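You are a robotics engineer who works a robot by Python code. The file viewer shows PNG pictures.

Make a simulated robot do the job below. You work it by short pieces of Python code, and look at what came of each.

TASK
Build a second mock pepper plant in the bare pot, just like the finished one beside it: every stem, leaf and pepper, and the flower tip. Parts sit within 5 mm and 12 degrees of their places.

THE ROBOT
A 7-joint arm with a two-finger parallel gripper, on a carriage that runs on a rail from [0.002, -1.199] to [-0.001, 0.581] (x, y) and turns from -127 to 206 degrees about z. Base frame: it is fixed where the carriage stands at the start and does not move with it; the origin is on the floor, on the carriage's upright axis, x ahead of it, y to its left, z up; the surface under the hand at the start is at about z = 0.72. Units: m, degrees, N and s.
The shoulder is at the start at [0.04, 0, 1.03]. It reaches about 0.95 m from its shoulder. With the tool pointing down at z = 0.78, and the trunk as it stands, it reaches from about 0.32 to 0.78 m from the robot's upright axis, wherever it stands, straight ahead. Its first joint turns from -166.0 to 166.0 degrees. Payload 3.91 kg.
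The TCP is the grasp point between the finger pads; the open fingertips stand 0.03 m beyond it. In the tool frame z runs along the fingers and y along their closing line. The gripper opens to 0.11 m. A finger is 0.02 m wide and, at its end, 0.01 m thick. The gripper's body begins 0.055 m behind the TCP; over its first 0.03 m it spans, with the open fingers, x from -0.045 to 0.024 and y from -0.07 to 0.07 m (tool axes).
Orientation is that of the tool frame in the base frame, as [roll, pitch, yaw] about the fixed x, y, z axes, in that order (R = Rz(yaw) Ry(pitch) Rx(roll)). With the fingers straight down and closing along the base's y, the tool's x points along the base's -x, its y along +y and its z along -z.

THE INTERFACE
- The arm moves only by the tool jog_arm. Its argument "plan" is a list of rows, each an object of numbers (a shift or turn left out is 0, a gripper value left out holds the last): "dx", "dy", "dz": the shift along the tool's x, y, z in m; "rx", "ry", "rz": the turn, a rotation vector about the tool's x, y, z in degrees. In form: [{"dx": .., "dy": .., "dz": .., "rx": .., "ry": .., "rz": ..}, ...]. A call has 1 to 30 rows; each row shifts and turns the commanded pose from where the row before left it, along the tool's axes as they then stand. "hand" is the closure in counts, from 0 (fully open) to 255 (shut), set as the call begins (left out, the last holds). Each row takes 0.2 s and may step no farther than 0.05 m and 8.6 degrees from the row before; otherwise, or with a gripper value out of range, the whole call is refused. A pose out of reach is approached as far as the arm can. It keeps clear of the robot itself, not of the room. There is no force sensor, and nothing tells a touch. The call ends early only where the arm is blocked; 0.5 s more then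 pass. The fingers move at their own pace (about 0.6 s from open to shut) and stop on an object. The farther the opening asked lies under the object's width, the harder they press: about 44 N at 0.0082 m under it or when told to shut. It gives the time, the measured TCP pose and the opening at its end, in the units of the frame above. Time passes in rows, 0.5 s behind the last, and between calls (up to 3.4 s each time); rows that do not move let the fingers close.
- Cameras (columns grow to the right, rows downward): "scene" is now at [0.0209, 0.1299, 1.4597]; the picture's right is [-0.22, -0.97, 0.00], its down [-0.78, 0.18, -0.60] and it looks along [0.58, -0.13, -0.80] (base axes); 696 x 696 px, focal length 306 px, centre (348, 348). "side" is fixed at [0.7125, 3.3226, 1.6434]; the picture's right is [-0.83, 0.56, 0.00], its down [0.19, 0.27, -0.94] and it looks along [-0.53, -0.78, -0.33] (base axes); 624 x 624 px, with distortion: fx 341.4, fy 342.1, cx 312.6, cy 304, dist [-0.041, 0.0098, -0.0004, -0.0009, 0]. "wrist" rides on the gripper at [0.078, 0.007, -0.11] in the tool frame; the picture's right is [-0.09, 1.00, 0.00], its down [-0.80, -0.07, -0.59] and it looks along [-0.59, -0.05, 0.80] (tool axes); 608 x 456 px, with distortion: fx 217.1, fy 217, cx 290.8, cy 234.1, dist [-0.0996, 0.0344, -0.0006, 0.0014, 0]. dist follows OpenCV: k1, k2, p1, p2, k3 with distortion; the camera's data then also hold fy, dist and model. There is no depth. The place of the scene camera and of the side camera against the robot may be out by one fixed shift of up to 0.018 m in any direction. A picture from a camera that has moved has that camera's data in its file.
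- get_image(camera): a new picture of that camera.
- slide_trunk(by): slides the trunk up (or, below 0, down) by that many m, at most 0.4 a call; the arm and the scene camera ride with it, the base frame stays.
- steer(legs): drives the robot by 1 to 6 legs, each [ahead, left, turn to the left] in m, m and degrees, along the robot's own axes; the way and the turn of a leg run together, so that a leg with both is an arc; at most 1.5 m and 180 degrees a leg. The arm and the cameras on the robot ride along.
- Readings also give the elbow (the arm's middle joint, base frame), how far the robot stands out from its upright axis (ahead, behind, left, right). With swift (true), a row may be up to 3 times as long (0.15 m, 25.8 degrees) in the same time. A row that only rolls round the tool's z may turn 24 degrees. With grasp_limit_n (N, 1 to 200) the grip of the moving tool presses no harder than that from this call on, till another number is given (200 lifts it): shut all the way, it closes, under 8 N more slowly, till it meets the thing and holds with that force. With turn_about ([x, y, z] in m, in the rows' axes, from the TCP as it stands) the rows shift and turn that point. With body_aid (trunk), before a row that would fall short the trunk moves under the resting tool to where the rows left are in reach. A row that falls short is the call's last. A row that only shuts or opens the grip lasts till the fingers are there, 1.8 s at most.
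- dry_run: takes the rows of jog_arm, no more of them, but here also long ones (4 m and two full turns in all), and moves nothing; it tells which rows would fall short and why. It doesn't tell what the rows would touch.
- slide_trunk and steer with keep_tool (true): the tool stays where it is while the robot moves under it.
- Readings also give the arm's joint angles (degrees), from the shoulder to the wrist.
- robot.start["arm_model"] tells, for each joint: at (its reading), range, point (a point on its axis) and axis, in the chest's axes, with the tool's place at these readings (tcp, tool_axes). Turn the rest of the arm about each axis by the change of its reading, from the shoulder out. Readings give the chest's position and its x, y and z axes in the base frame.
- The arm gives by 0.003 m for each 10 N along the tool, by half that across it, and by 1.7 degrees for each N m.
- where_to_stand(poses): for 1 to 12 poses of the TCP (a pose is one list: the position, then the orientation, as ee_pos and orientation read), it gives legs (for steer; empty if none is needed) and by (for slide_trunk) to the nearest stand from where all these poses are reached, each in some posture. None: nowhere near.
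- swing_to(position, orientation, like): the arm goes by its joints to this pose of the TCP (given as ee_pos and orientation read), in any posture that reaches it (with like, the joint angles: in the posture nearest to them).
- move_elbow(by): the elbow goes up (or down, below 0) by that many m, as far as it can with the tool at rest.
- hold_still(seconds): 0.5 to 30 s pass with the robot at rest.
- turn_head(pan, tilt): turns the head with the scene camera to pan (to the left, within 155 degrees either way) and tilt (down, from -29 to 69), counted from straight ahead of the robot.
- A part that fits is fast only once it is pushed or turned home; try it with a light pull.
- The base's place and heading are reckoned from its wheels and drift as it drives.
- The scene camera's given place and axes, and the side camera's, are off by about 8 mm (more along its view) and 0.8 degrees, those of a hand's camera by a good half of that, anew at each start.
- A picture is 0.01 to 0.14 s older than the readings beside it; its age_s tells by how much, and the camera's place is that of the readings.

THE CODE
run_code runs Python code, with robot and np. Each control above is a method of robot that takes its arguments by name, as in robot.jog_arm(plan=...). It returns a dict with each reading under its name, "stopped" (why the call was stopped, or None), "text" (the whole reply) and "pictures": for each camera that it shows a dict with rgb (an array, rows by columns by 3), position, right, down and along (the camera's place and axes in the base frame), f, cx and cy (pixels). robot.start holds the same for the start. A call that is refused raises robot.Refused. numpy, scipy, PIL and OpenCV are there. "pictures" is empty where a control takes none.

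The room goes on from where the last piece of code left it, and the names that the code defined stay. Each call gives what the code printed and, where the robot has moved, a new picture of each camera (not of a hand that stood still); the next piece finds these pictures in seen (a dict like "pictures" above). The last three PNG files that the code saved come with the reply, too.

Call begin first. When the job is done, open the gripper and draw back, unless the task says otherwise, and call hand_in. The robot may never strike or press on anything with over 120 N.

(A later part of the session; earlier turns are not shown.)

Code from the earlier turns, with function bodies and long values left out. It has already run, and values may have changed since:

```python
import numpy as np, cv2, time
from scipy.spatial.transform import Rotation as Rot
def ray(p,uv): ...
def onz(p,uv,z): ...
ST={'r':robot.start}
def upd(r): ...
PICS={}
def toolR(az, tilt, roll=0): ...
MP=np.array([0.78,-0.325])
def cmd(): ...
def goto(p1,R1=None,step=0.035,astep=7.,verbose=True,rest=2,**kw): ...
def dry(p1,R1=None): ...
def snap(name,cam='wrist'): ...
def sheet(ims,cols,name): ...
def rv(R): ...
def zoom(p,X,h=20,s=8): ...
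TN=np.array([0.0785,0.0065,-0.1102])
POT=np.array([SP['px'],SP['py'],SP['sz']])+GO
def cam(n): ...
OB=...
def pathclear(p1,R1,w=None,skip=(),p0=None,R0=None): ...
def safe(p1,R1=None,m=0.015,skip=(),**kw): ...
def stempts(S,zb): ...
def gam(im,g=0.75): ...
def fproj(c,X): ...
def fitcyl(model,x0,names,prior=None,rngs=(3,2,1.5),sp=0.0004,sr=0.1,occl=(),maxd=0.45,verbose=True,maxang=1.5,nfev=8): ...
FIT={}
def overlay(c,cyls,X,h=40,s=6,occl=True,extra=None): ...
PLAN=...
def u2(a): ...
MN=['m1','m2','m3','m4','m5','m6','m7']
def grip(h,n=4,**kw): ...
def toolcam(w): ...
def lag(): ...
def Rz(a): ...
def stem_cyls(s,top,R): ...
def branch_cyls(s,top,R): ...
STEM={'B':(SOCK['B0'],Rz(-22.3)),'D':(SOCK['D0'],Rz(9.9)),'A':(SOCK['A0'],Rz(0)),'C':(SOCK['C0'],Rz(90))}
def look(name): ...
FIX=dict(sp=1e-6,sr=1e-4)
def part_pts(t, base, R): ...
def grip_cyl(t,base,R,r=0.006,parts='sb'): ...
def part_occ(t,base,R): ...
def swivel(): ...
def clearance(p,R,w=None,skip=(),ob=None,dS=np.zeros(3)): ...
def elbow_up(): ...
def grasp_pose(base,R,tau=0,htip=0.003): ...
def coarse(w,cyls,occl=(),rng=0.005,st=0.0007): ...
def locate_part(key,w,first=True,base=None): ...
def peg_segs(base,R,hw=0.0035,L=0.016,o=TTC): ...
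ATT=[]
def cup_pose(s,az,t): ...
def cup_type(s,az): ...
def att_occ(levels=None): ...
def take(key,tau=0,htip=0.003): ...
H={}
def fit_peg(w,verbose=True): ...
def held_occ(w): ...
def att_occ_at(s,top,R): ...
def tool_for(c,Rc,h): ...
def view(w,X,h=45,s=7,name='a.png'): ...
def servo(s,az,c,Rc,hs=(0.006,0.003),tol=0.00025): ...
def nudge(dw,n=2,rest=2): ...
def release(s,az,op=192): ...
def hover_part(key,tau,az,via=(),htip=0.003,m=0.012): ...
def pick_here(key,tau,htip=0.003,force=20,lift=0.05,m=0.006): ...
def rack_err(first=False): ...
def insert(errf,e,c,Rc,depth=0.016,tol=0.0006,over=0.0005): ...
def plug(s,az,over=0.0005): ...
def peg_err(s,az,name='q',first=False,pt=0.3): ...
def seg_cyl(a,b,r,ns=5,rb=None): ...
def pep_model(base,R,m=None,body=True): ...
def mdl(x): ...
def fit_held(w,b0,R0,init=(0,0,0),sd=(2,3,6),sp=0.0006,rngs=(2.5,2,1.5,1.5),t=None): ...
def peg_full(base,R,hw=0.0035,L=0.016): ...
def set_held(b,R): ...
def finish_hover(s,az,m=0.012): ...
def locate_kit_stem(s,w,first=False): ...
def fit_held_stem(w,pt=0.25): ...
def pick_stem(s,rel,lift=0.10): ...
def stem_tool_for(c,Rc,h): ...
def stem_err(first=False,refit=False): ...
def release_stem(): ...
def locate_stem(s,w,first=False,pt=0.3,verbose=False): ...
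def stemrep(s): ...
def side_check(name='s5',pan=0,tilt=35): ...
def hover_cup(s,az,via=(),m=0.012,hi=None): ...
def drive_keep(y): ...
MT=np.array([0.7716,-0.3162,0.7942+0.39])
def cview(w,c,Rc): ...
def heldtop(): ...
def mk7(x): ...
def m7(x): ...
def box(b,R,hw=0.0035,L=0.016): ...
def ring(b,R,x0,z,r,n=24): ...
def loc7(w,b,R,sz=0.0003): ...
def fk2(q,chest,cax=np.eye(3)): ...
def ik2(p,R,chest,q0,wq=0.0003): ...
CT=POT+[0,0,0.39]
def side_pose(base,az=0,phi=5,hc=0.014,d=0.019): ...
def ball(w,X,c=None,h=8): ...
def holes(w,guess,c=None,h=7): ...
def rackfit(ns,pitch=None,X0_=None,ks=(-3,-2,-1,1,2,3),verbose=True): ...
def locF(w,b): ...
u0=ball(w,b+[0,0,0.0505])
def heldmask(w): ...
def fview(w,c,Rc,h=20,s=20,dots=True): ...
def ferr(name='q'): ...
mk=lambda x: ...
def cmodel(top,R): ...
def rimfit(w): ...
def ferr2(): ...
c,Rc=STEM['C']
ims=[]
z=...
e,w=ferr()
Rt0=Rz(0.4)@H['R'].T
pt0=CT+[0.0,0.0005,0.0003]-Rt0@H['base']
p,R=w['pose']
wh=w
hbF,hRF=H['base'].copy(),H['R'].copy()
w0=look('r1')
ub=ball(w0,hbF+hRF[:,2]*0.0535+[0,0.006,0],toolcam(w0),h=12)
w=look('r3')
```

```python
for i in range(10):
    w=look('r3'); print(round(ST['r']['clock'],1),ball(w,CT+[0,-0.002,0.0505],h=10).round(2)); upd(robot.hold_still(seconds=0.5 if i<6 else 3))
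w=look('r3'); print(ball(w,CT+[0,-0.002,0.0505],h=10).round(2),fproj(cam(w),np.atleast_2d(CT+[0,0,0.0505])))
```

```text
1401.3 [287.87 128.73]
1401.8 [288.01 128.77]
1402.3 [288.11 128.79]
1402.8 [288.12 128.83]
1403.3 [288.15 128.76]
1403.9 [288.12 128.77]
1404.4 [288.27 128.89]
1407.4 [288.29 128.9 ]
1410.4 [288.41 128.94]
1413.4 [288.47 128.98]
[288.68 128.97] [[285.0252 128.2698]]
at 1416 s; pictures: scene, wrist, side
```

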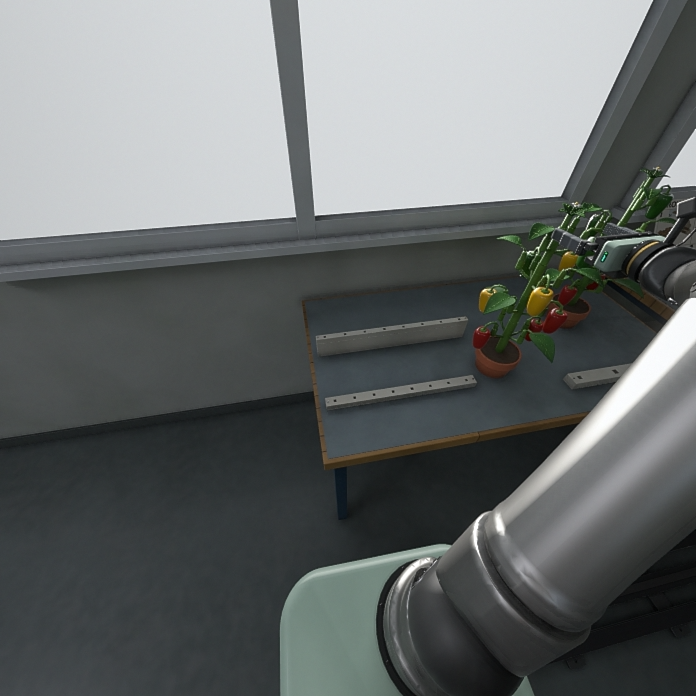

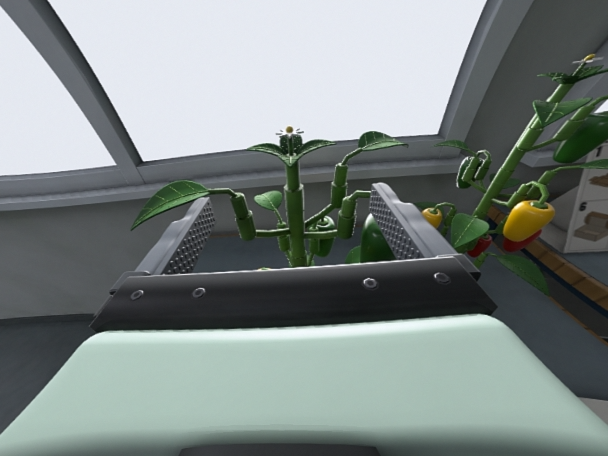

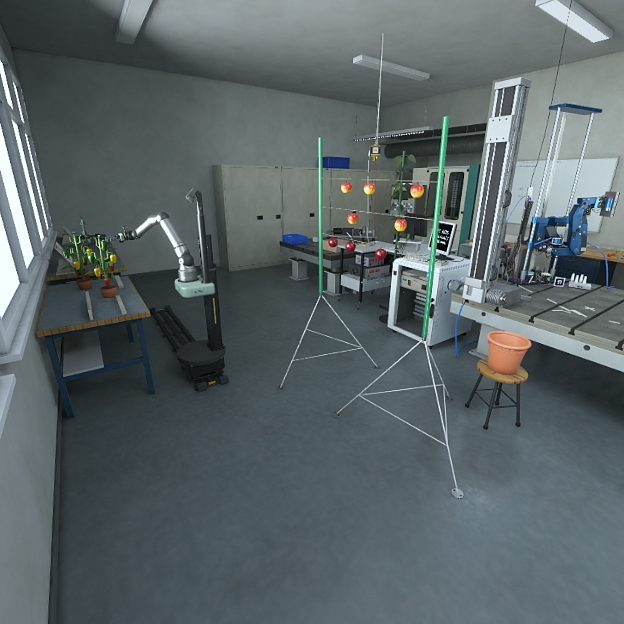

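```python
def sideview(name,az,z,dist,ti=85,m=0.03,ctr=None):
    ctr=POT if ctr is None else ctr
    R=toolR(az,ti,180); p=np.r_[ctr[:2],z]-dist*u2(az)
    safe(p,R,m=m,step=0.02,astep=4,rest=3,verbose=False); w=look(name); return w
names=[]
safe(cmd()[0]+[-0.04,0,0.0],m=0.012,step=0.01,verbose=False)
for i,(az,z,d) in enumerate([(0,1.20,0.13),(-5,1.19,0.2),(-10,1.10,0.23),(-35,1.10,0.23),(-35,1.00,0.24),(-35,0.91,0.24)]):
    R=toolR(az,85,180); p=np.r_[POT[:2],z]-d*u2(az); print(i,pathclear(p,R),dry(p,R)[:80])
    try: sideview(f'v{i}',az,z,d,m=0.02); names.append(f'v{i}'); print(ST['r']['joint angles'])
    except RuntimeError as ex: print('skip',ex)
sheet([gam(PICS[n]['rgb'][20:290,150:450].repeat(2,0).repeat(2,1)) for n in names],3,'a.png')
```

```text
0 (0.0385, 'C115', 'fing-') every row is in reach
[64.2, 23.7, 2.6, 98.9, 100.1, 64.0, 56.1]
1 (0.0564, 'C115', 'fing-') every row is in reach
[68.0, 16.9, 0.0, 111.5, 102.8, 66.8, 49.9]
2 (0.0798, 'A205', 'fing+') every row is in reach
[68.5, 20.1, -1.0, 124.5, 112.1, 69.3, 32.7]
3 (0.0954, 'A205', 'fing+') every row is in reach
[-23.7, 25.1, -75.4, 144.0, 160.9, 64.1, 32.6]
4 (0.0797, 'D110', 'fing-') would fall short: row 4, 5, 6, 7, 8, 9, 10 (row 4: joint 4, 5 at its end (1 is a
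skip would fall short: row 4, 5, 6, 7, 8, 9, 10 (row 4: joint 4, 5 at its end (1 is at the shoulder); short by 0.004 m and 0.0 degrees; another posture of the arm reaches the last pose; with body_aid the robot looks for a place from which the rows are in reach)
5 (0.076, 'D110', 'fing-') would fall short: row 3, 4, 5, 6, 7, 8, 9, 10 (row 3: joint 4, 5 at its end (1 i
skip would fall short: row 3, 4, 5, 6, 7, 8, 9, 10 (row 3: joint 4, 5 at its end (1 is at the shoulder); short by 0.017 m and 0.0 degrees; another posture of the arm reaches the last pose; with body_aid the robot looks for a place from which the rows are in reach)
at 1426 s; pictures: scene, wrist, side, a.png
```

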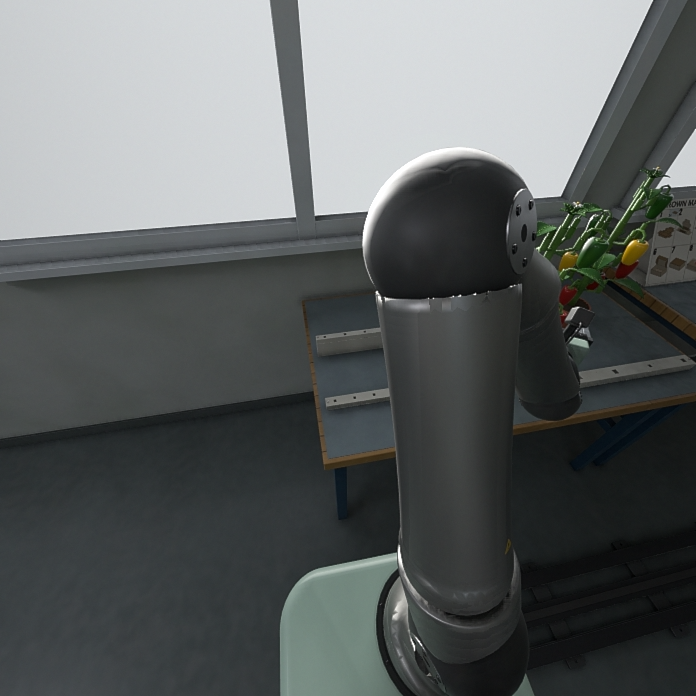

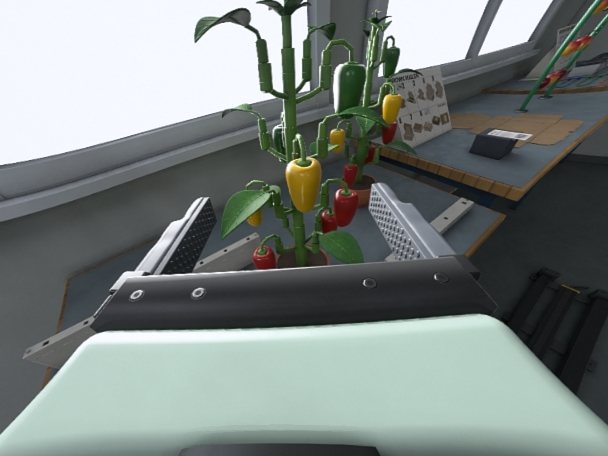

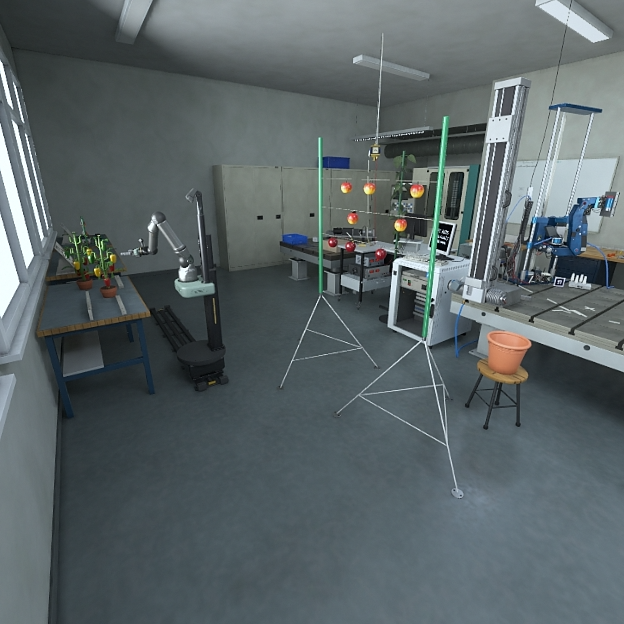

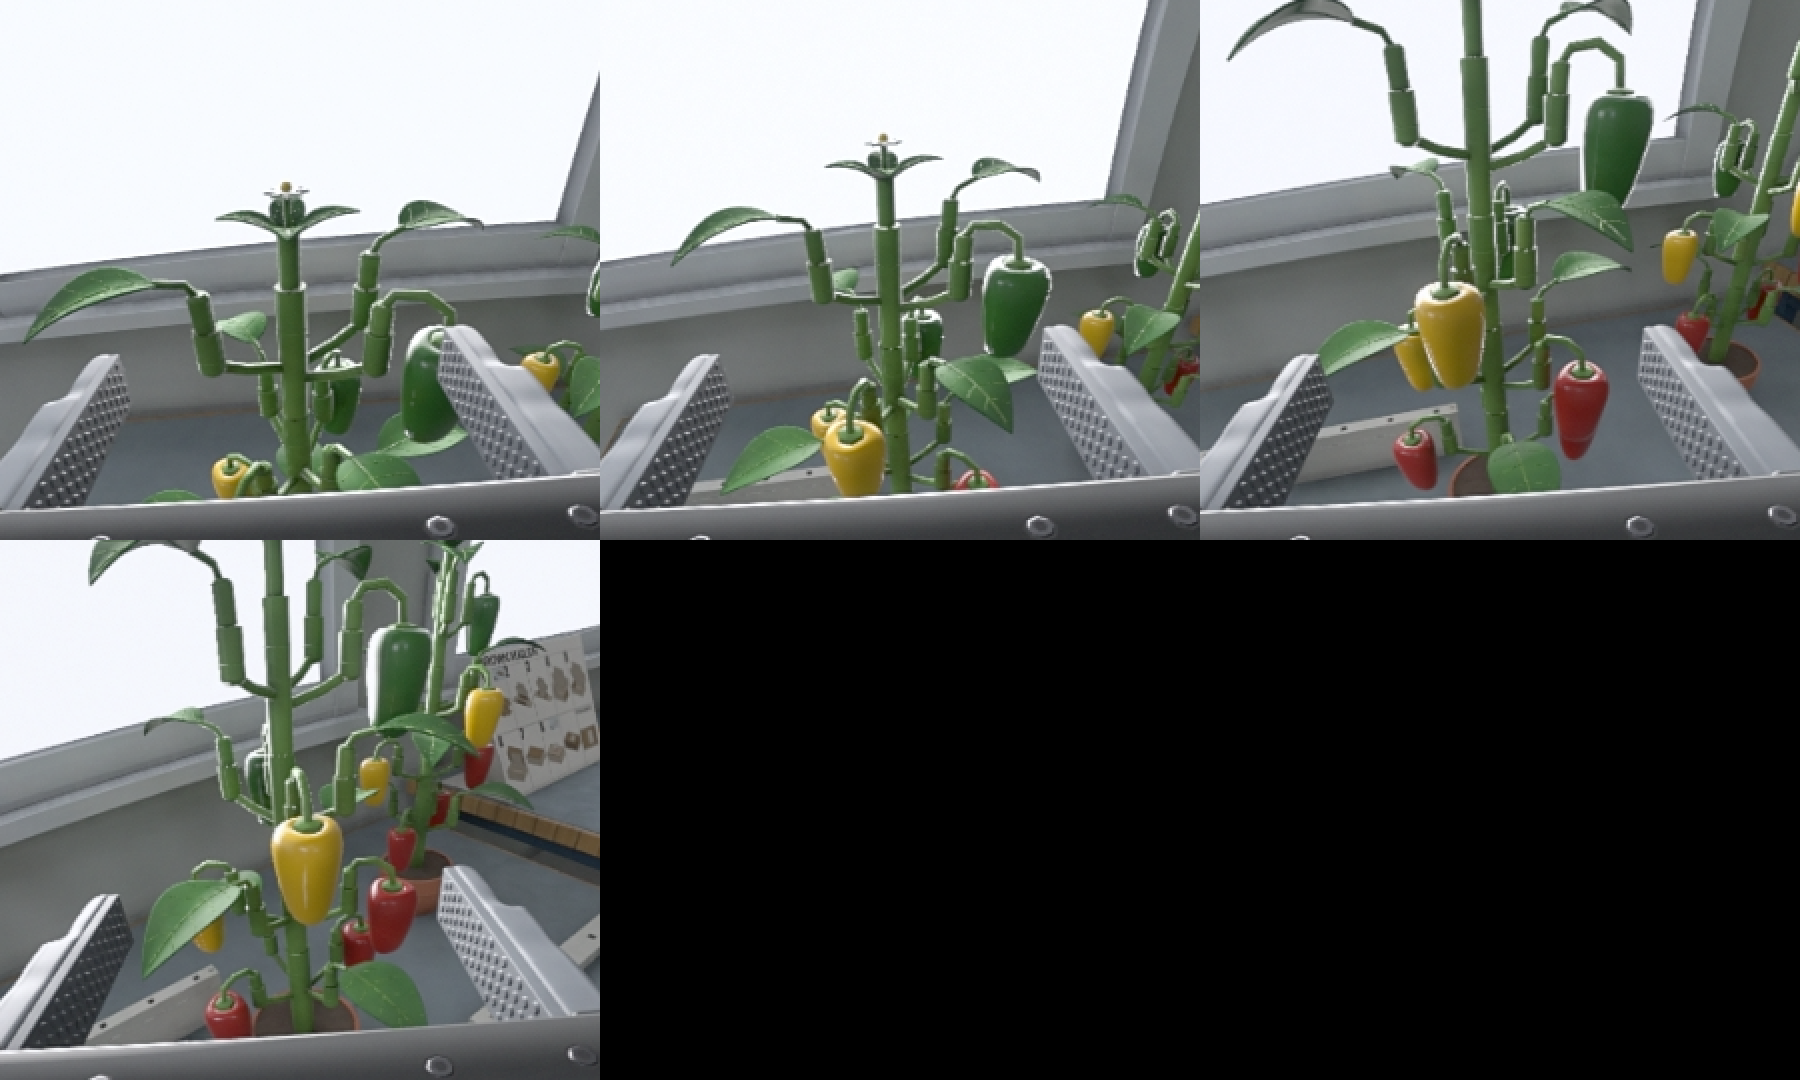

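```python
ORD=['B','D','A','C']
def chain(x,P0_=None,yaw=0.3):
    p=(POT if P0_ is None else P0_)+x[:3]; out={}
    for i,s in enumerate(ORD):
        R=Rot.from_rotvec(x[3+3*i:6+3*i]*10).as_matrix()@Rz(yaw); p=p+R[:,2]*PLAN[s]['h']; out[s]=(p.copy(),R)
    return out
def chain_cyls(x,P0_=None,yaw=0.3):
    ch=chain(x,P0_,yaw); o=[]
    for s in ORD: o+=stem_cyls(s,*ch[s])
    o.append(grip_cyl('flower',*ch['C'],0.0056,parts='s')); return o
def chain_occ(x,P0_=None,yaw=0.3):
    ch=chain(x,P0_,yaw); o=[]
    for s in ORD:
        top,R=ch[s]; o+=branch_cyls(s,top,R)
        for az,t in PLAN[s]['cups']:
            b=top+R@(0.05*u2(az)-[0,0,0.012 if t in 'Ll' else 0.020]); Rr=R@Rz(az); o+=[grip_cyl(t,b,Rr,parts='')]+part_occ(t,b,Rr)
    return o+part_occ('flower',*ch['C'])
def fit_chain(ns,P0_=None,yaw=0.3,x0=None,sp0=0.001,maxd=0.5):
    x0=np.zeros(15) if x0 is None else x0
    x=fitcyl(lambda x:chain_cyls(x,P0_,yaw),x0,ns,prior=np.r_[sp0,sp0,0.0007,np.tile(np.radians([0.7,0.7,1.2])/10,4)],occl=chain_occ(x0,P0_,yaw),rngs=(3,2,1.5,1.5),maxd=maxd,maxang=1.3)
    ch=chain(x,P0_,yaw); P=(POT if P0_ is None else P0_)
    print('base',(x[:3]*1e3).round(1),'sd',(FIT['sd'][:3]*1e3).round(1))
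    for i,s in enumerate(ORD): print(s,'top',((ch[s][0]-P-[0,0,PLAN[s]['z']])*1e3).round(1),'rot',np.degrees(x[3+3*i:6+3*i]*10).round(2),'sd',np.degrees(FIT['sd'][3+3*i:6+3*i]*10).round(2))
    return x
print({s:(PLAN[s]['z'],PLAN[s]['h'],PLAN[s]['r']) for s in ORD})
x0=np.zeros(15); x0[12:14]=np.radians([1.2,-0.8])/10
xc=fit_chain(names,x0=x0)
sheet([gam(overlay(FIT['cams'][n],FIT['cyls'],POT+[0,0,z],h,s_)) for n,z,h,s_ in (('v1',0.33,88,5),('v2',0.27,147,3),('v3',0.27,147,3),('v0',0.37,88,5))],2,'a.png')
```

```text
{'B': (0.12, 0.12, 0.0117), 'D': (0.21, 0.09, 0.0106), 'A': (0.3, 0.09, 0.0095), 'C': (0.39, 0.09, 0.0085)}
fit n 1132 med px 0.423
base [0.4 0.1 0.1] sd [0.6 0.5 0.3]
B top [ 1.2 -1.3  0. ] rot [ 0.65  0.38 -0.16] sd [0.21 0.27 0.18]
D top [ 1.8 -0.3  0. ] rot [-0.61  0.36 -0.21] sd [0.13 0.17 0.2 ]
A top [ 1.2 -1.8  0. ] rot [ 0.96 -0.33 -1.87] sd [0.1  0.1  0.11]
C top [-0.8 -5.  -0.1] rot [ 2.04 -1.27 -1.36] sd [0.07 0.11 0.14]
at 1426 s; pictures: a.png
```

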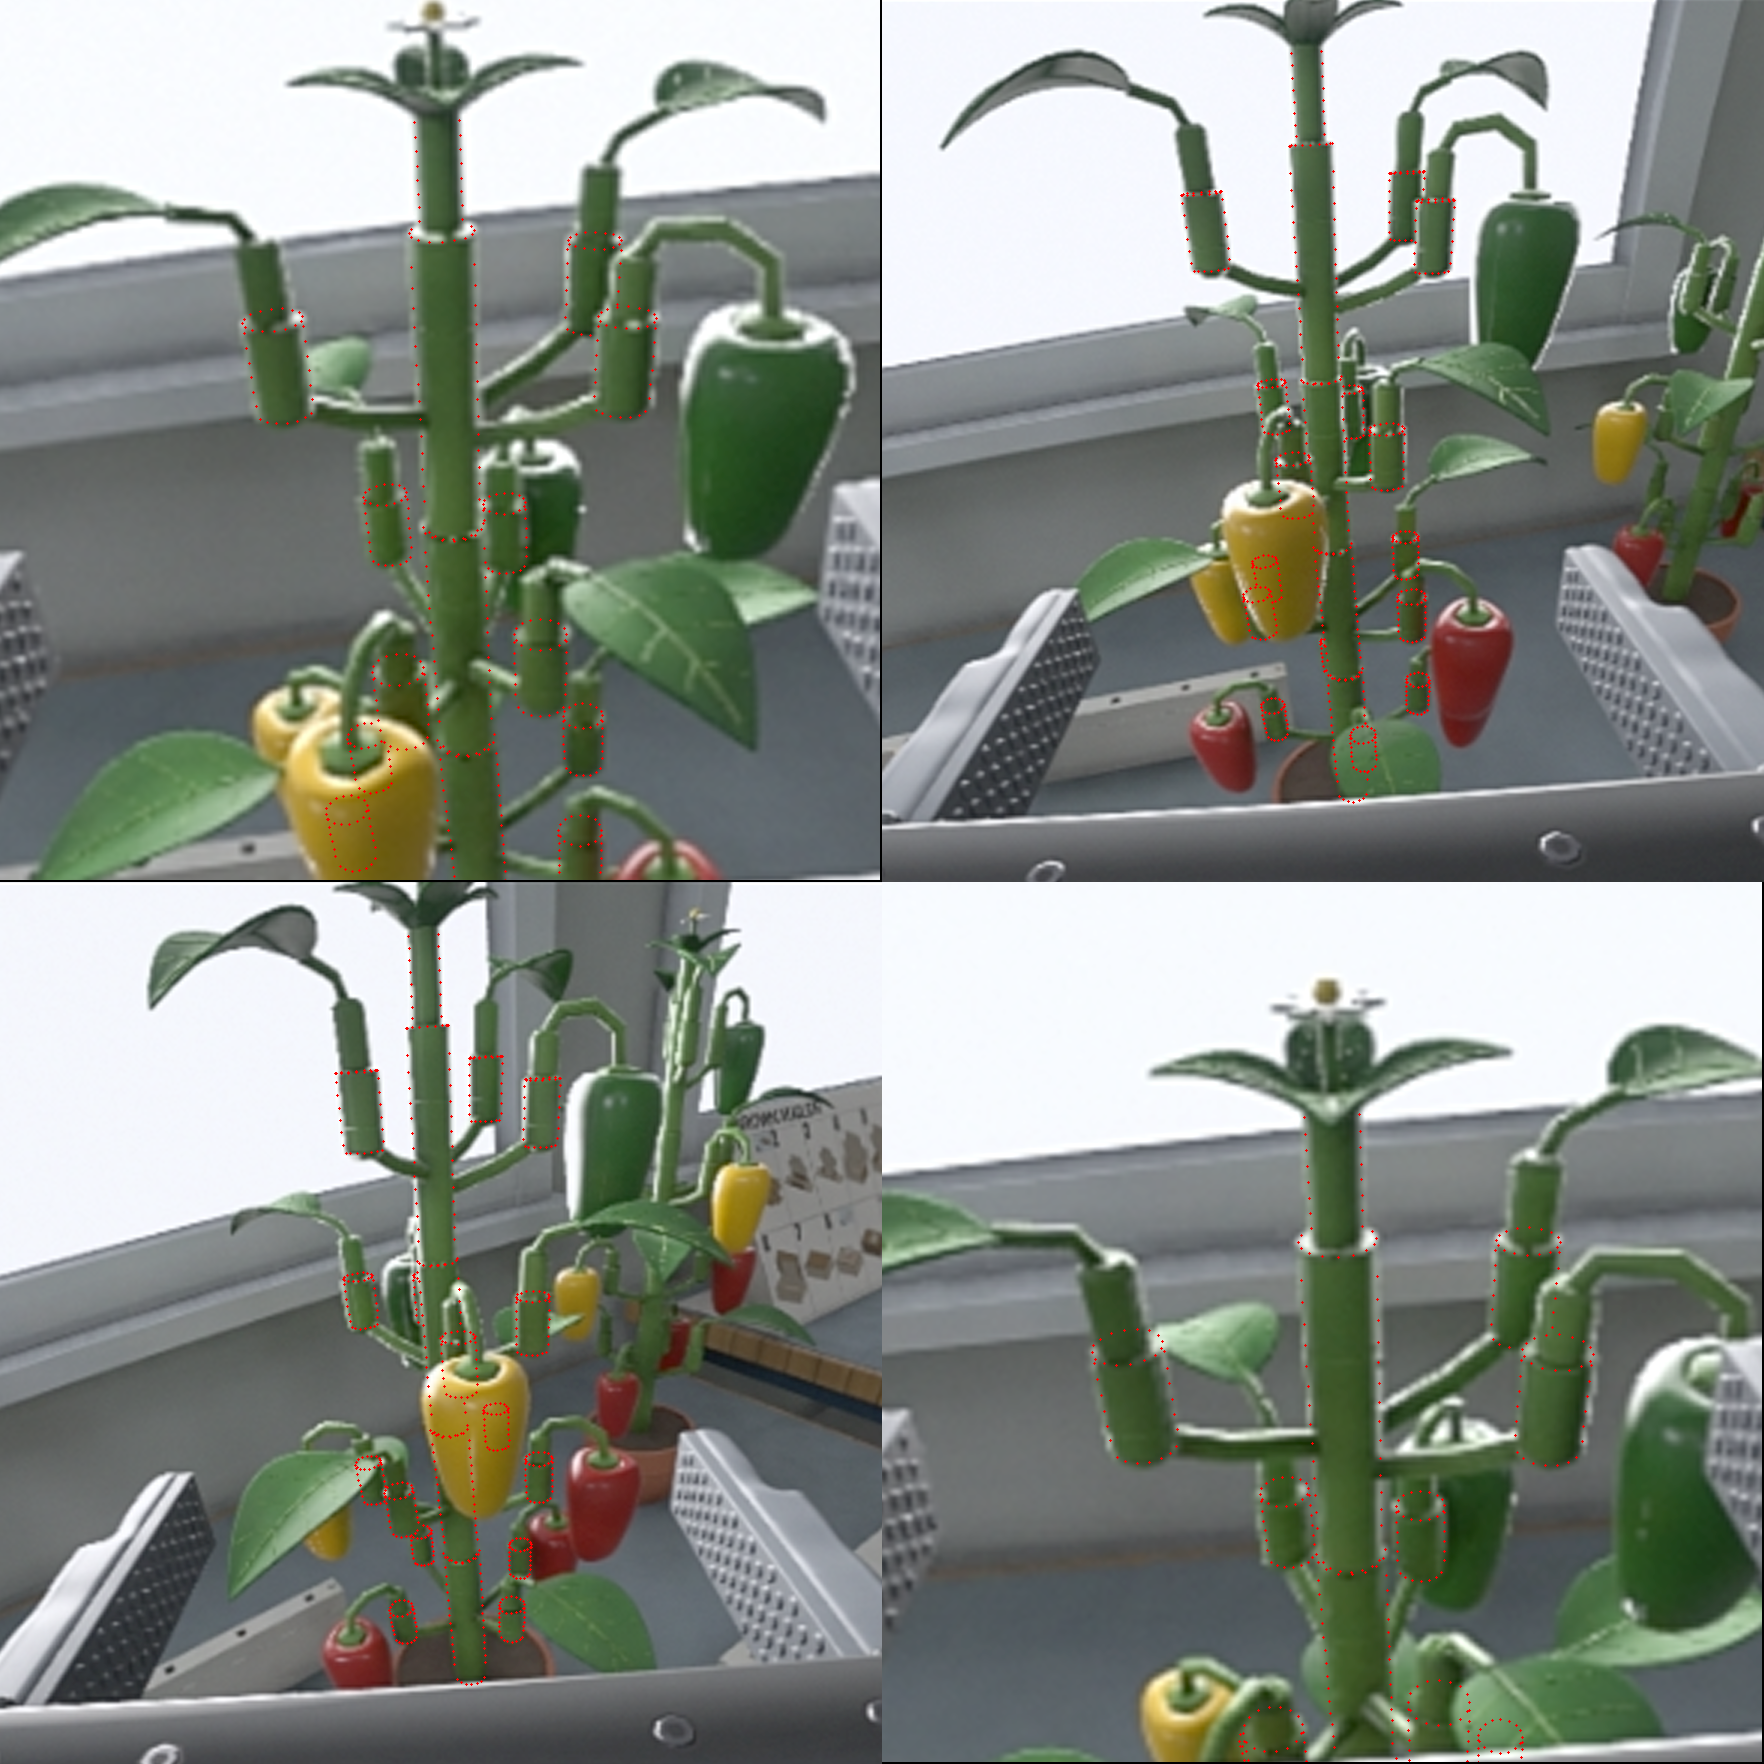

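```python
for n in ('r3','v0','v1'):
    u=ball(n,CT+[0,-0.005,0.0505],h=9); X=onz(cam(n),u,CT[2]+0.0505) if False else None
    o,d=ray(cam(n),u); X=o+d*(CT[0]-o[0])/d[0]; print(n,((X-CT-[0,0,0.0505])*1e3).round(1))
print(MP, MT if 'MT' in globals() else None)
print([ (k) for k in PICS.keys()])
```

```text
r3 [ 0.  -2.8 -0.8]
v0 [ 0.  -6.3 -0.2]
v1 [ 0.  -6.6 -0. ]
[ 0.78  -0.325] [ 0.7716 -0.3162  1.1842]
['s1', 'w1', 'm1', 'm2', 's2', 'm3', 'm4', 'm5', 'm6', 'c0', 'c1', 'c2', 'c3', 'c4', 'c5', 'c6', 'c7', 'c8', 'c9', 'c10', 'c11', 'c12', 'c13', 't0', 't1', 't2', 't3', 't7', 't8', 't9', 't10', 't11', 'm7', 'g0', 'g100', 'g170', 'g210', 'g228', 'g255', 'b1', 'b2', 'tmp', 'b3', 'b4', 'b5', 'b6', 'b7', 'b8', 'l0', 'l1', 'l2', 'l3', 'l4', 'l5', 'l6', 'l7', 'l8', 'l9', 'p1', 'p2', 'p3', 'p4', 'q', 'r1', 'r2', 'h1', 'dbg', 'sdbg', 'd0', 'd1', 's3', 'd2', 'd3', 's4', 's5', 'd4', 'f0', 'f1', 'g1', 'g2', 'p3b', 'p3c', 'h0', 'f2', 'k0', 'k1', 'k2', 'k3', 'kq', 'k4', 'k5', 'k6', 'k7', 'r3', 'v0', 'v1', 'v2', 'v3']
at 1426 s; pictures: none, as the robot has not moved
```

```python
print('r1p-u0',ub-u0)
sideview('v4',-10,1.13,0.23); print(ST['r']['joint angles']); elbow_up()
sideview('v5',-3,1.20,0.19); print(ST['r']['joint angles'])
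w=sideview('v6',0,1.21,0.13); print(ST['r']['joint angles'],clearance(*cmd()))
def ballpos(name='wq'):
    w=look(name); u=ball(w,CT+[0,-0.003,0.0505],h=10); o,d=ray(cam(w),u); X=o+d*(CT[0]-o[0])/d[0]; return u,(X-CT-[0,0,0.0505])*1e3
for i in range(10):
    u,d=ballpos(); print(round(ST['r']['clock'],1),u.round(2),d.round(1)); upd(robot.hold_still(seconds=6))
```

```text
r1p-u0 [14.6632 -3.4787]
[15.0, 32.7, -66.1, 123.6, 121.9, 92.2, 49.4]
swivel 12 [38.1, 19.9, -35.6, 123.6, 114.5, 77.3, 41.4]
[39.2, 21.3, -34.7, 107.8, 107.0, 77.9, 55.3]
[37.8, 26.1, -31.8, 98.4, 108.3, 75.2, 60.0] (0.0427, 'C115', 'fing-')
1432.7 [293.75 121.93] [ 0.  -6.4 -0.2]
1438.7 [293.74 121.92] [ 0.  -6.4 -0.3]
1444.7 [293.81 121.88] [ 0.  -6.5 -0.2]
1450.7 [293.86 121.91] [ 0.  -6.5 -0.3]
1456.7 [293.78 121.93] [ 0.  -6.4 -0.3]
1462.7 [293.73 121.87] [ 0.  -6.4 -0.2]
1468.7 [293.74 121.89] [ 0.  -6.4 -0.3]
1474.7 [293.78 121.9 ] [ 0.  -6.5 -0.3]
1480.7 [293.8  121.92] [ 0.  -6.5 -0.3]
1486.7 [293.79 121.91] [ 0.  -6.5 -0.3]
at 1493 s; pictures: scene, wrist, side
```

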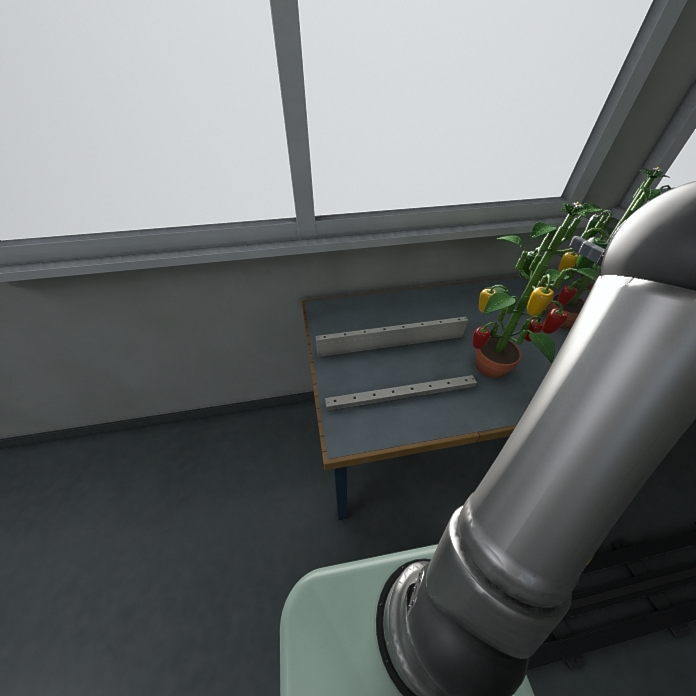

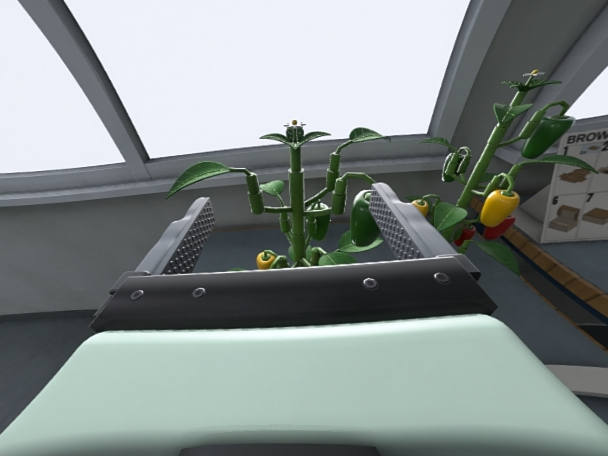

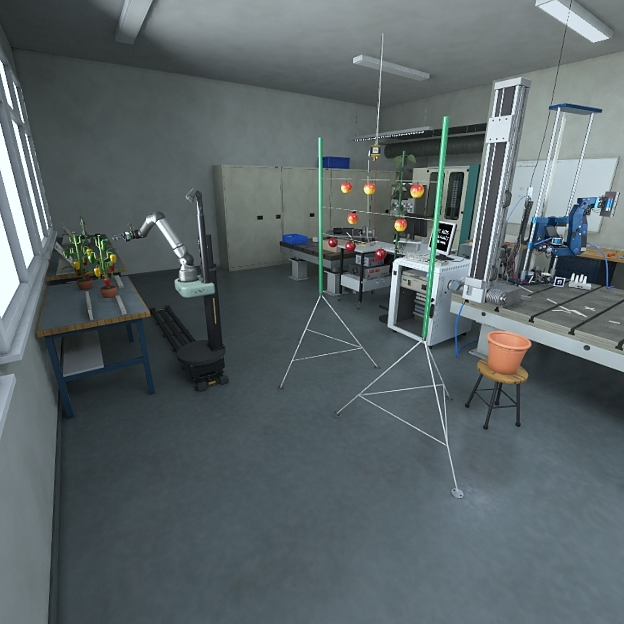

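```python
MB=np.array([0.7716,-0.3162,0.794]); cand=[]
for n,w in PICS.items():
    if w.get('cam')!='wrist' or 'q' not in w: continue
    c=cam(n); X=MB+[0,0,0.27]-c['position']; d=np.linalg.norm(X); 
    if d<0.48 and X@c['along']>0.75*d:
        u,v=fproj(c,np.atleast_2d(MB+[0,0,0.27]))[0]
        if v<255: cand.append(n); print(n,round(d,2),c['position'].round(2),int(u),int(v))
print(MN,TN)
```

```text
m1 0.46 [ 0.39 -0.14  1.23] 293 111
m2 0.42 [ 0.39 -0.14  1.06] 304 218
m3 0.41 [0.57 0.04 1.11] 296 206
m4 0.45 [0.56 0.05 1.23] 290 122
m5 0.39 [0.77 0.05 1.17] 156 155
m6 0.46 [ 0.6  -0.07  1.42] 293 141
m7 0.39 [ 0.43 -0.5   1.06] 417 210
['m1', 'm2', 'm3', 'm4', 'm5', 'm6', 'm7'] [ 0.0785  0.0065 -0.1102]
at 1493 s; pictures: none, as the robot has not moved
```

```python
xm=fit_chain(MN,P0_=MB,yaw=20.3,sp0=0.003,maxd=0.65)
sheet([gam(overlay(FIT['cams'][n],FIT['cyls'],MB+[0,0,0.25],118,3)[:,150:560]) for n in ('m1','m2','m3','m7')],4,'a.png')
```

```text
fit n 1897 med px 0.33
base [-1.4 -0.9  0.3] sd [0.4 0.4 0.3]
B top [-1.6 -0.8  0.3] rot [-0.02 -0.12 -0.1 ] sd [0.11 0.11 0.12]
D top [-1.2 -0.2  0.3] rot [-0.4   0.29  0.09] sd [0.07 0.08 0.09]
A top [-1.3  0.6  0.3] rot [-0.51 -0.05  0.1 ] sd [0.09 0.08 0.11]
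C top [-1.1 -0.3  0.3] rot [0.58 0.13 0.03] sd [0.1  0.09 0.13]
at 1493 s; pictures: a.png
```

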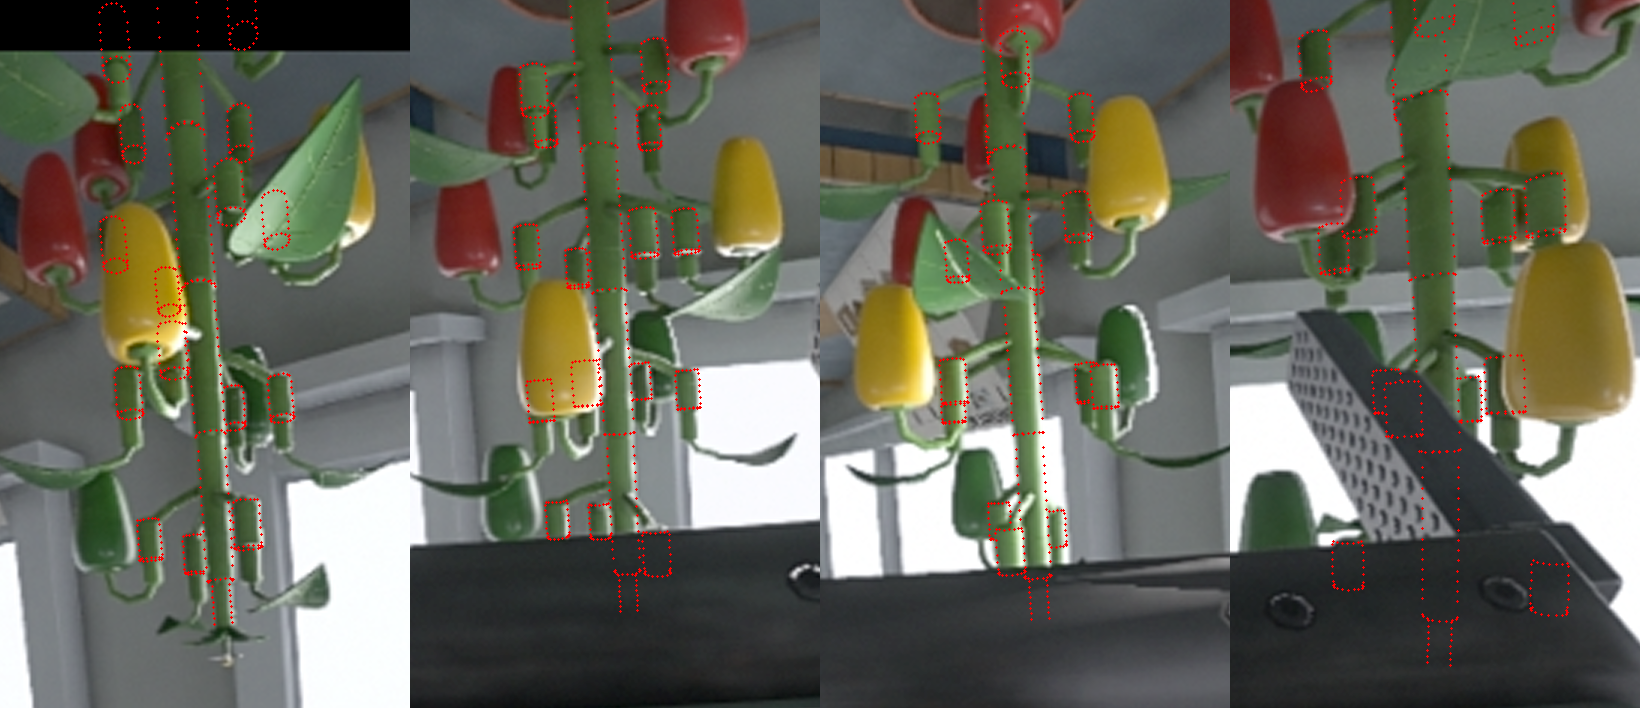

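```python
ch=chain(xc); 
for s in ORD: STEM[s]=ch[s]
for s,az,t in ATT:
    b,R=cup_pose(s,az,t); OB[f'{s}{az%360}']=part_pts(t,b,R)
OB['flower']=part_pts('flower',*STEM['C']); OB['stemC']=stempts([c['top'] for c in stem_cyls('C',*STEM['C'])],STEM['C'][0][2]-0.09)
print(grip(208,5))
fb=STEM['C'][0]+STEM['C'][1][:,2]*0.014-[0,0,0.014]
p,R=side_pose(fb,0,5,hc=0.0155,d=0.021); print(clearance(p,R),clearance(p,R,skip=('flower','stemC')),clearance(p+[0,0.005,0],R,skip=('flower','stemC')))
safe(p+[-0.03,0,0.001],R,m=0.005,step=0.01,rest=3)
def fitC(w,pt=0.5,sp=0.002,coarse_=False):
    top,R=STEM['C']; mk=lambda x:(top+x[:3],Rot.from_rotvec(x[3:]*10).as_matrix()@R)
    x=fitcyl(lambda x:stem_cyls('C',*mk(x))+[grip_cyl('flower',*mk(x),0.0056,parts='s')],np.zeros(6),[w],prior=np.r_[sp,sp,0.0003,np.radians([pt,pt,1.0])/10],occl=branch_cyls('C',top,R)+att_occ_at('C',top,R)+part_occ('flower',top,R),rngs=(2.5,2,1.5),verbose=False,**FIX)
    return mk(x)
w=look('z0'); c,Rc=fitC(w); print((c-CT)*1e3,rv(Rc)); print(ballpos())
sheet([gam(overlay(cam(w),FIT['cyls'],c,100,5))],1,'a.png')
```

```text
0.0198
(0.0, 'flower', 'fing+') (0.012, 'C115', 'fb-') (0.007, 'C115', 'fb-')
t 1500.7 pos [0.5503, 0.0572, 1.2023] ori [-177.5, -85.1, -2.5] w 0.0198 q [35.4, 32.2, -28.3, 89.2, 112.0, 69.0, 62.9] base [-0.0011, 0.5169, -1.3] chestz 1.0491 stopped None
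[ 0.3138 -5.1292 -0.1885] [ 1.8388 -1.1938 -0.4494]
(array([287.4574, 141.5663]), array([ 0.    , -6.1655, -0.3417]))
at 1501 s; pictures: scene, wrist, side, a.png
```

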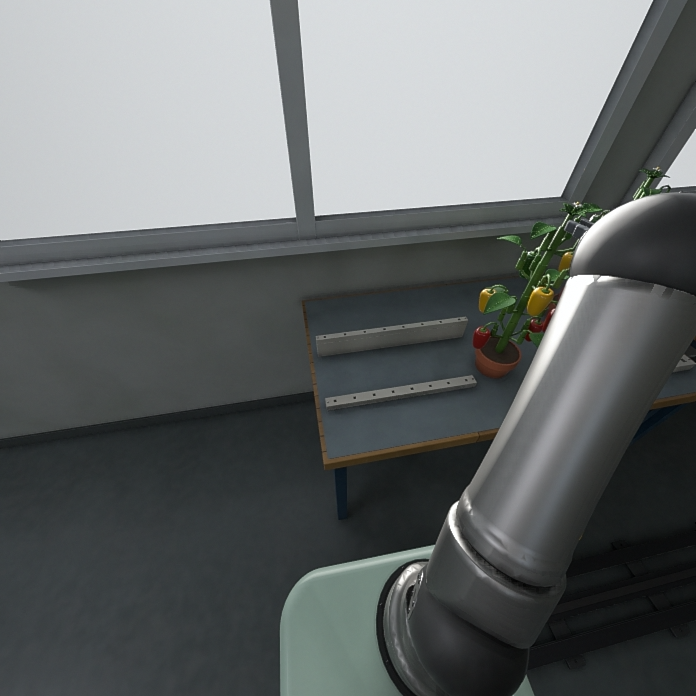

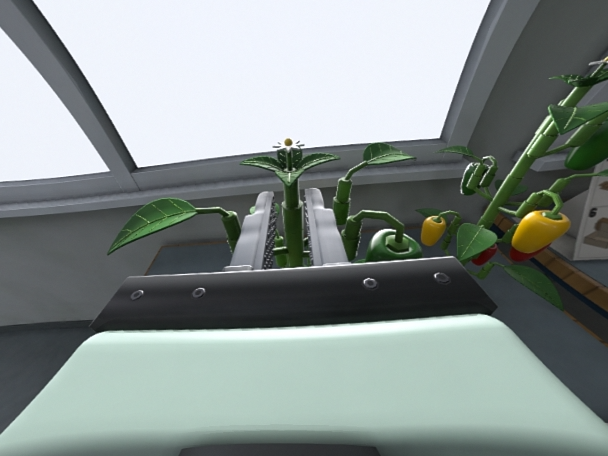

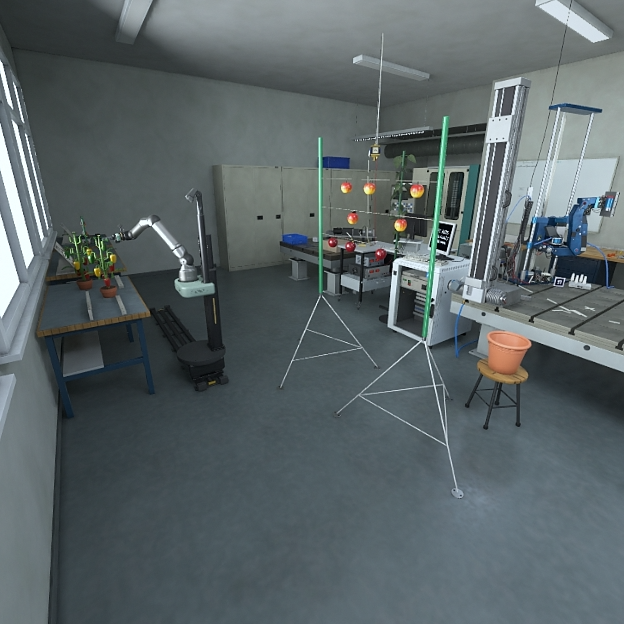

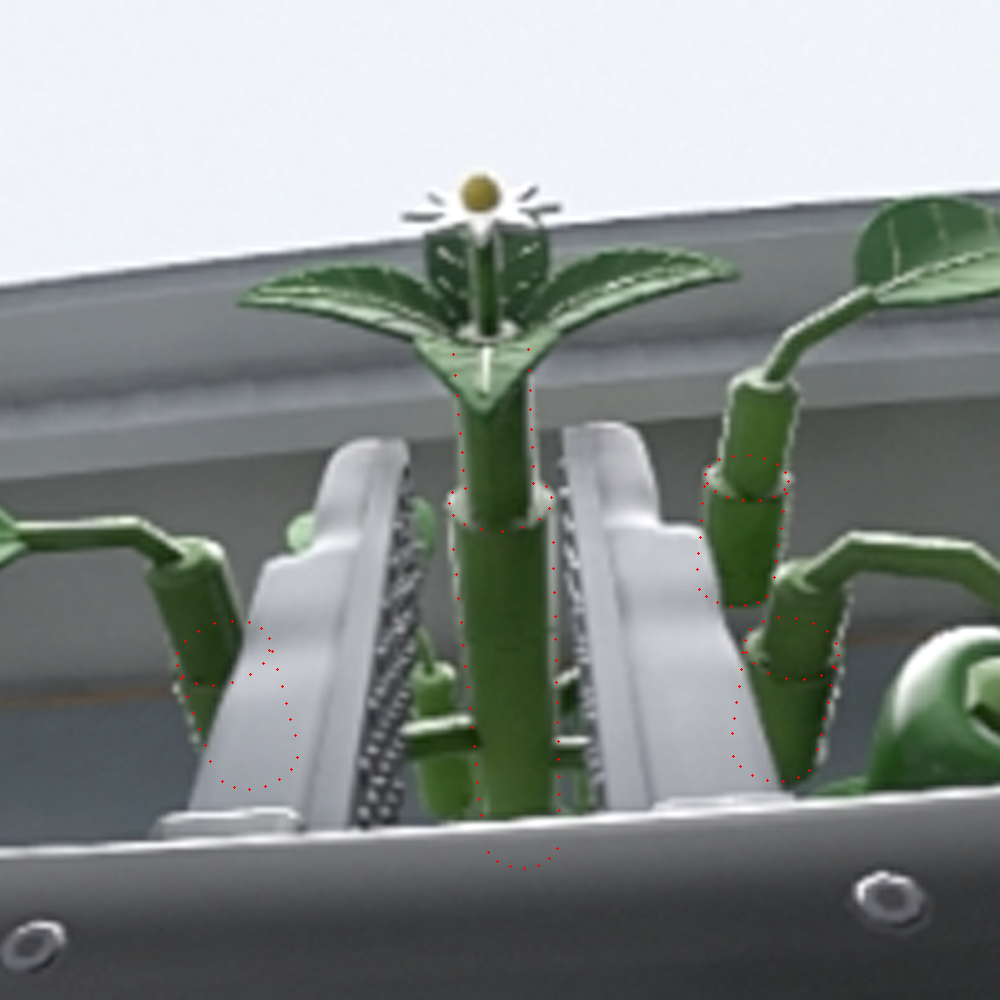

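```python
p,R=side_pose(CT+[0.0003,-0.0053,0],0,5,hc=0.0155,d=0.019)
goto(p,R,step=0.005,verbose=False,rest=3)
def track(tag=''):
    c0=cmd()[0].copy(); w=look('zq'); p,R=w['pose']; u=ball(w,np.r_[CT[0],TR['y'],CT[2]+0.0505],h=12); o,d=ray(cam(w),u); X=o+d*(CT[0]-o[0])/d[0]
    dy=X[1]-TR['y']; TR['y']=X[1]; STEM['C']=(STEM['C'][0]+[0,dy*0.87,0],STEM['C'][1]); c,Rc=fitC(w,0.7,0.001); STEM['C']=(np.r_[c[:2],CT[2]],Rc)
    print(tag,'tool y',round((p[1]-CT[1])*1e3,1),'lag',((p-c0)*1e3).round(1),'ball',((X-CT-[0,0,0.0505])*1e3).round(1)[1:],'C',((c-CT)*1e3).round(1),rv(Rc).round(1)); return w,p-c0
TR={'y':CT[1]-0.0063}; ims=[]
w,l=track()
nudge([0,0.0035,0],n=4); w,l=track()
for i in range(6):
    nudge([0,0.002,0],n=4); w,l=track(i)
    if l[1]<-0.0013: print('resistance'); break
sheet([gam(overlay(cam(w),FIT['cyls'],STEM['C'][0],100,5))],1,'a.png')
```

```text
tool y -5.3 lag [-0.2 -0.   1. ] ball [-6.1 -1.1] C [-1.4 -4.4 -0.1] [ 3.1 -1.3 -1.2]
 tool y -1.4 lag [ 0.3  0.4 -0. ] ball [-5.5 -1.2] C [-2.4 -4.6 -0.1] [ 3.  -1.4 -1.2]
0 tool y 0.6 lag [ 0.5  0.  -0. ] ball [-3.2 -0.9] C [-2.  -3.1  0.1] [ 2.1 -1.7 -0.9]
1 tool y 1.6 lag [-0.6 -1.   0.5] ball [-1.7 -0.4] C [-1.2 -2.1  0.1] [ 2.2 -1.3 -1.6]
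2 tool y 3.6 lag [-0.   0.  -0.2] ball [ 1.1 -0.7] C [-1.8 -0.4 -0.1] [ 1.8 -1.1 -1.2]
3 tool y 5.9 lag [0.5 0.3 0.2] ball [ 3.7 -0.4] C [-1.7  1.8  0. ] [ 1.3 -1.2 -1.2]
4 tool y 7.7 lag [-0.  -0.2  0.2] ball [ 6.  -0.7] C [-1.4  3.7 -0. ] [ 0.9 -1.1 -1.3]
5 tool y 9.6 lag [-0.3 -0.1 -0.2] ball [ 8.4 -0.8] C [-1.5  5.7  0.1] [-0.7 -1.6 -1.1]
at 1512 s; pictures: scene, wrist, side, a.png
```

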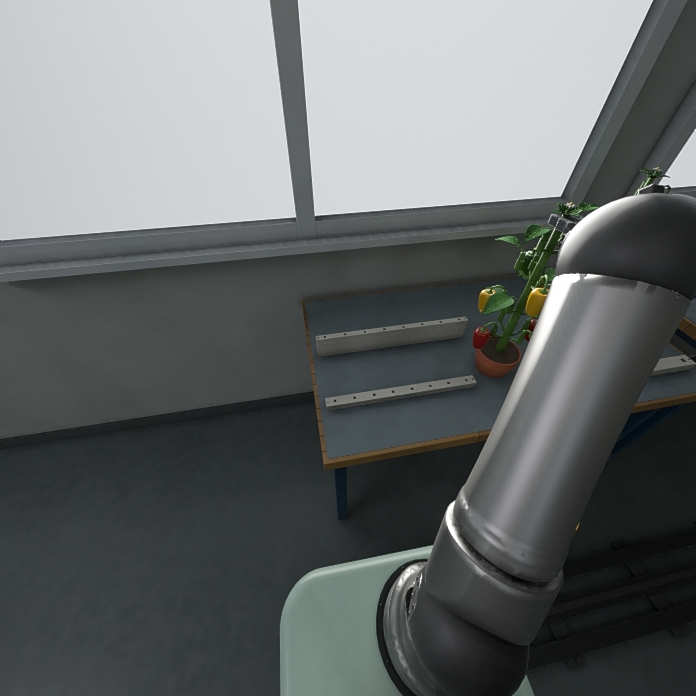

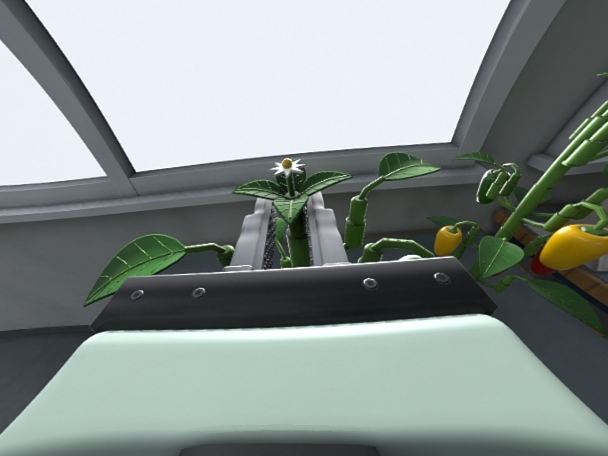

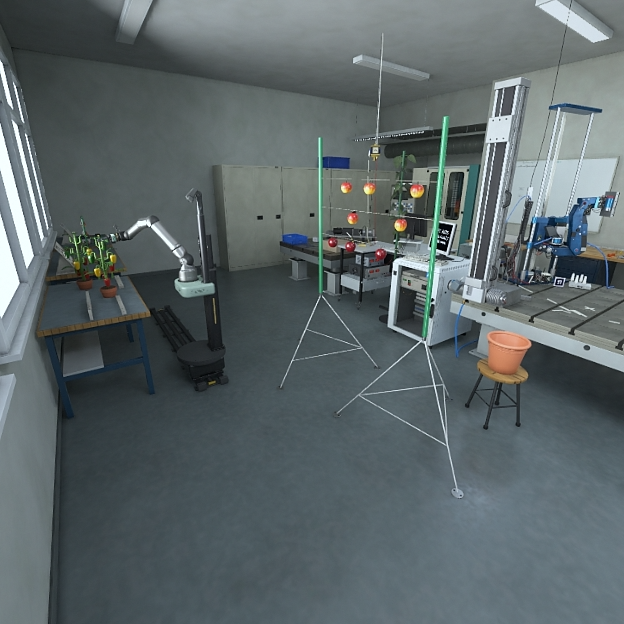

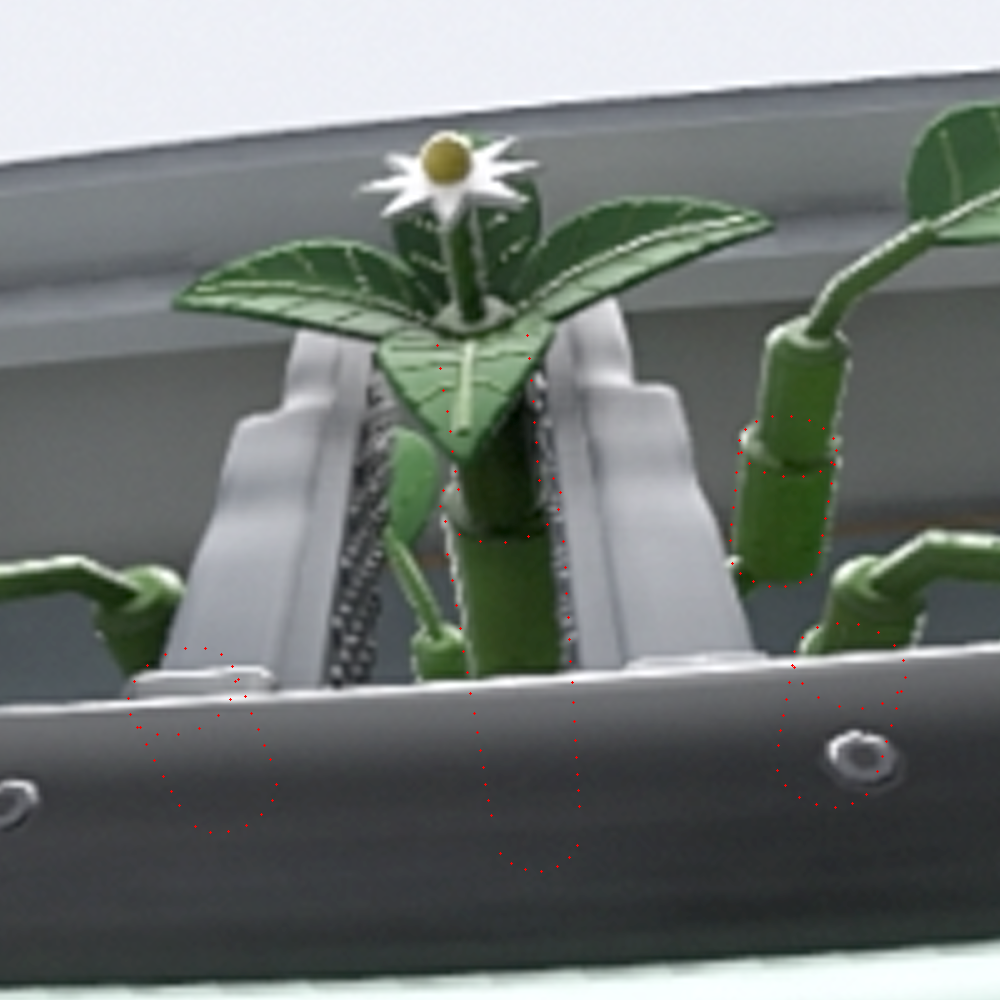

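```python
cum=0
for i in range(4):
    nudge([0,0.002,0],n=4); w,l=track(i); cum+=l[1]
    if cum<-0.0012: print('resistance',cum); break
s_=snap('sz','scene')
sheet([gam(overlay(cam(w),FIT['cyls'],STEM['C'][0],100,4)),gam(zoom(s_,POT+[0,0,0.2],100,4))],2,'a.png')
```

```text
0 tool y 12.0 lag [-0.4  0.4 -0.6] ball [ 9.8 -0.9] C [-2.1  8.2  0.1] [-1.4 -1.8 -0.8]
1 tool y 13.7 lag [ 0.  -0.2  0.4] ball [12.4 -0.5] C [-1.8  9.8  0.2] [-2.2 -1.7 -0.7]
2 tool y 16.2 lag [ 0.6  0.5 -0.2] ball [15.  -0.4] C [-1.3 12.1  0.2] [-2.6 -1.9 -0.6]
3 tool y 18.4 lag [0.3 0.2 0.3] ball [18.5 -0.2] C [-0.9 14.1  0.1] [-2.4 -1.9 -0.9]
at 1517 s; pictures: scene, wrist, side, a.png
```

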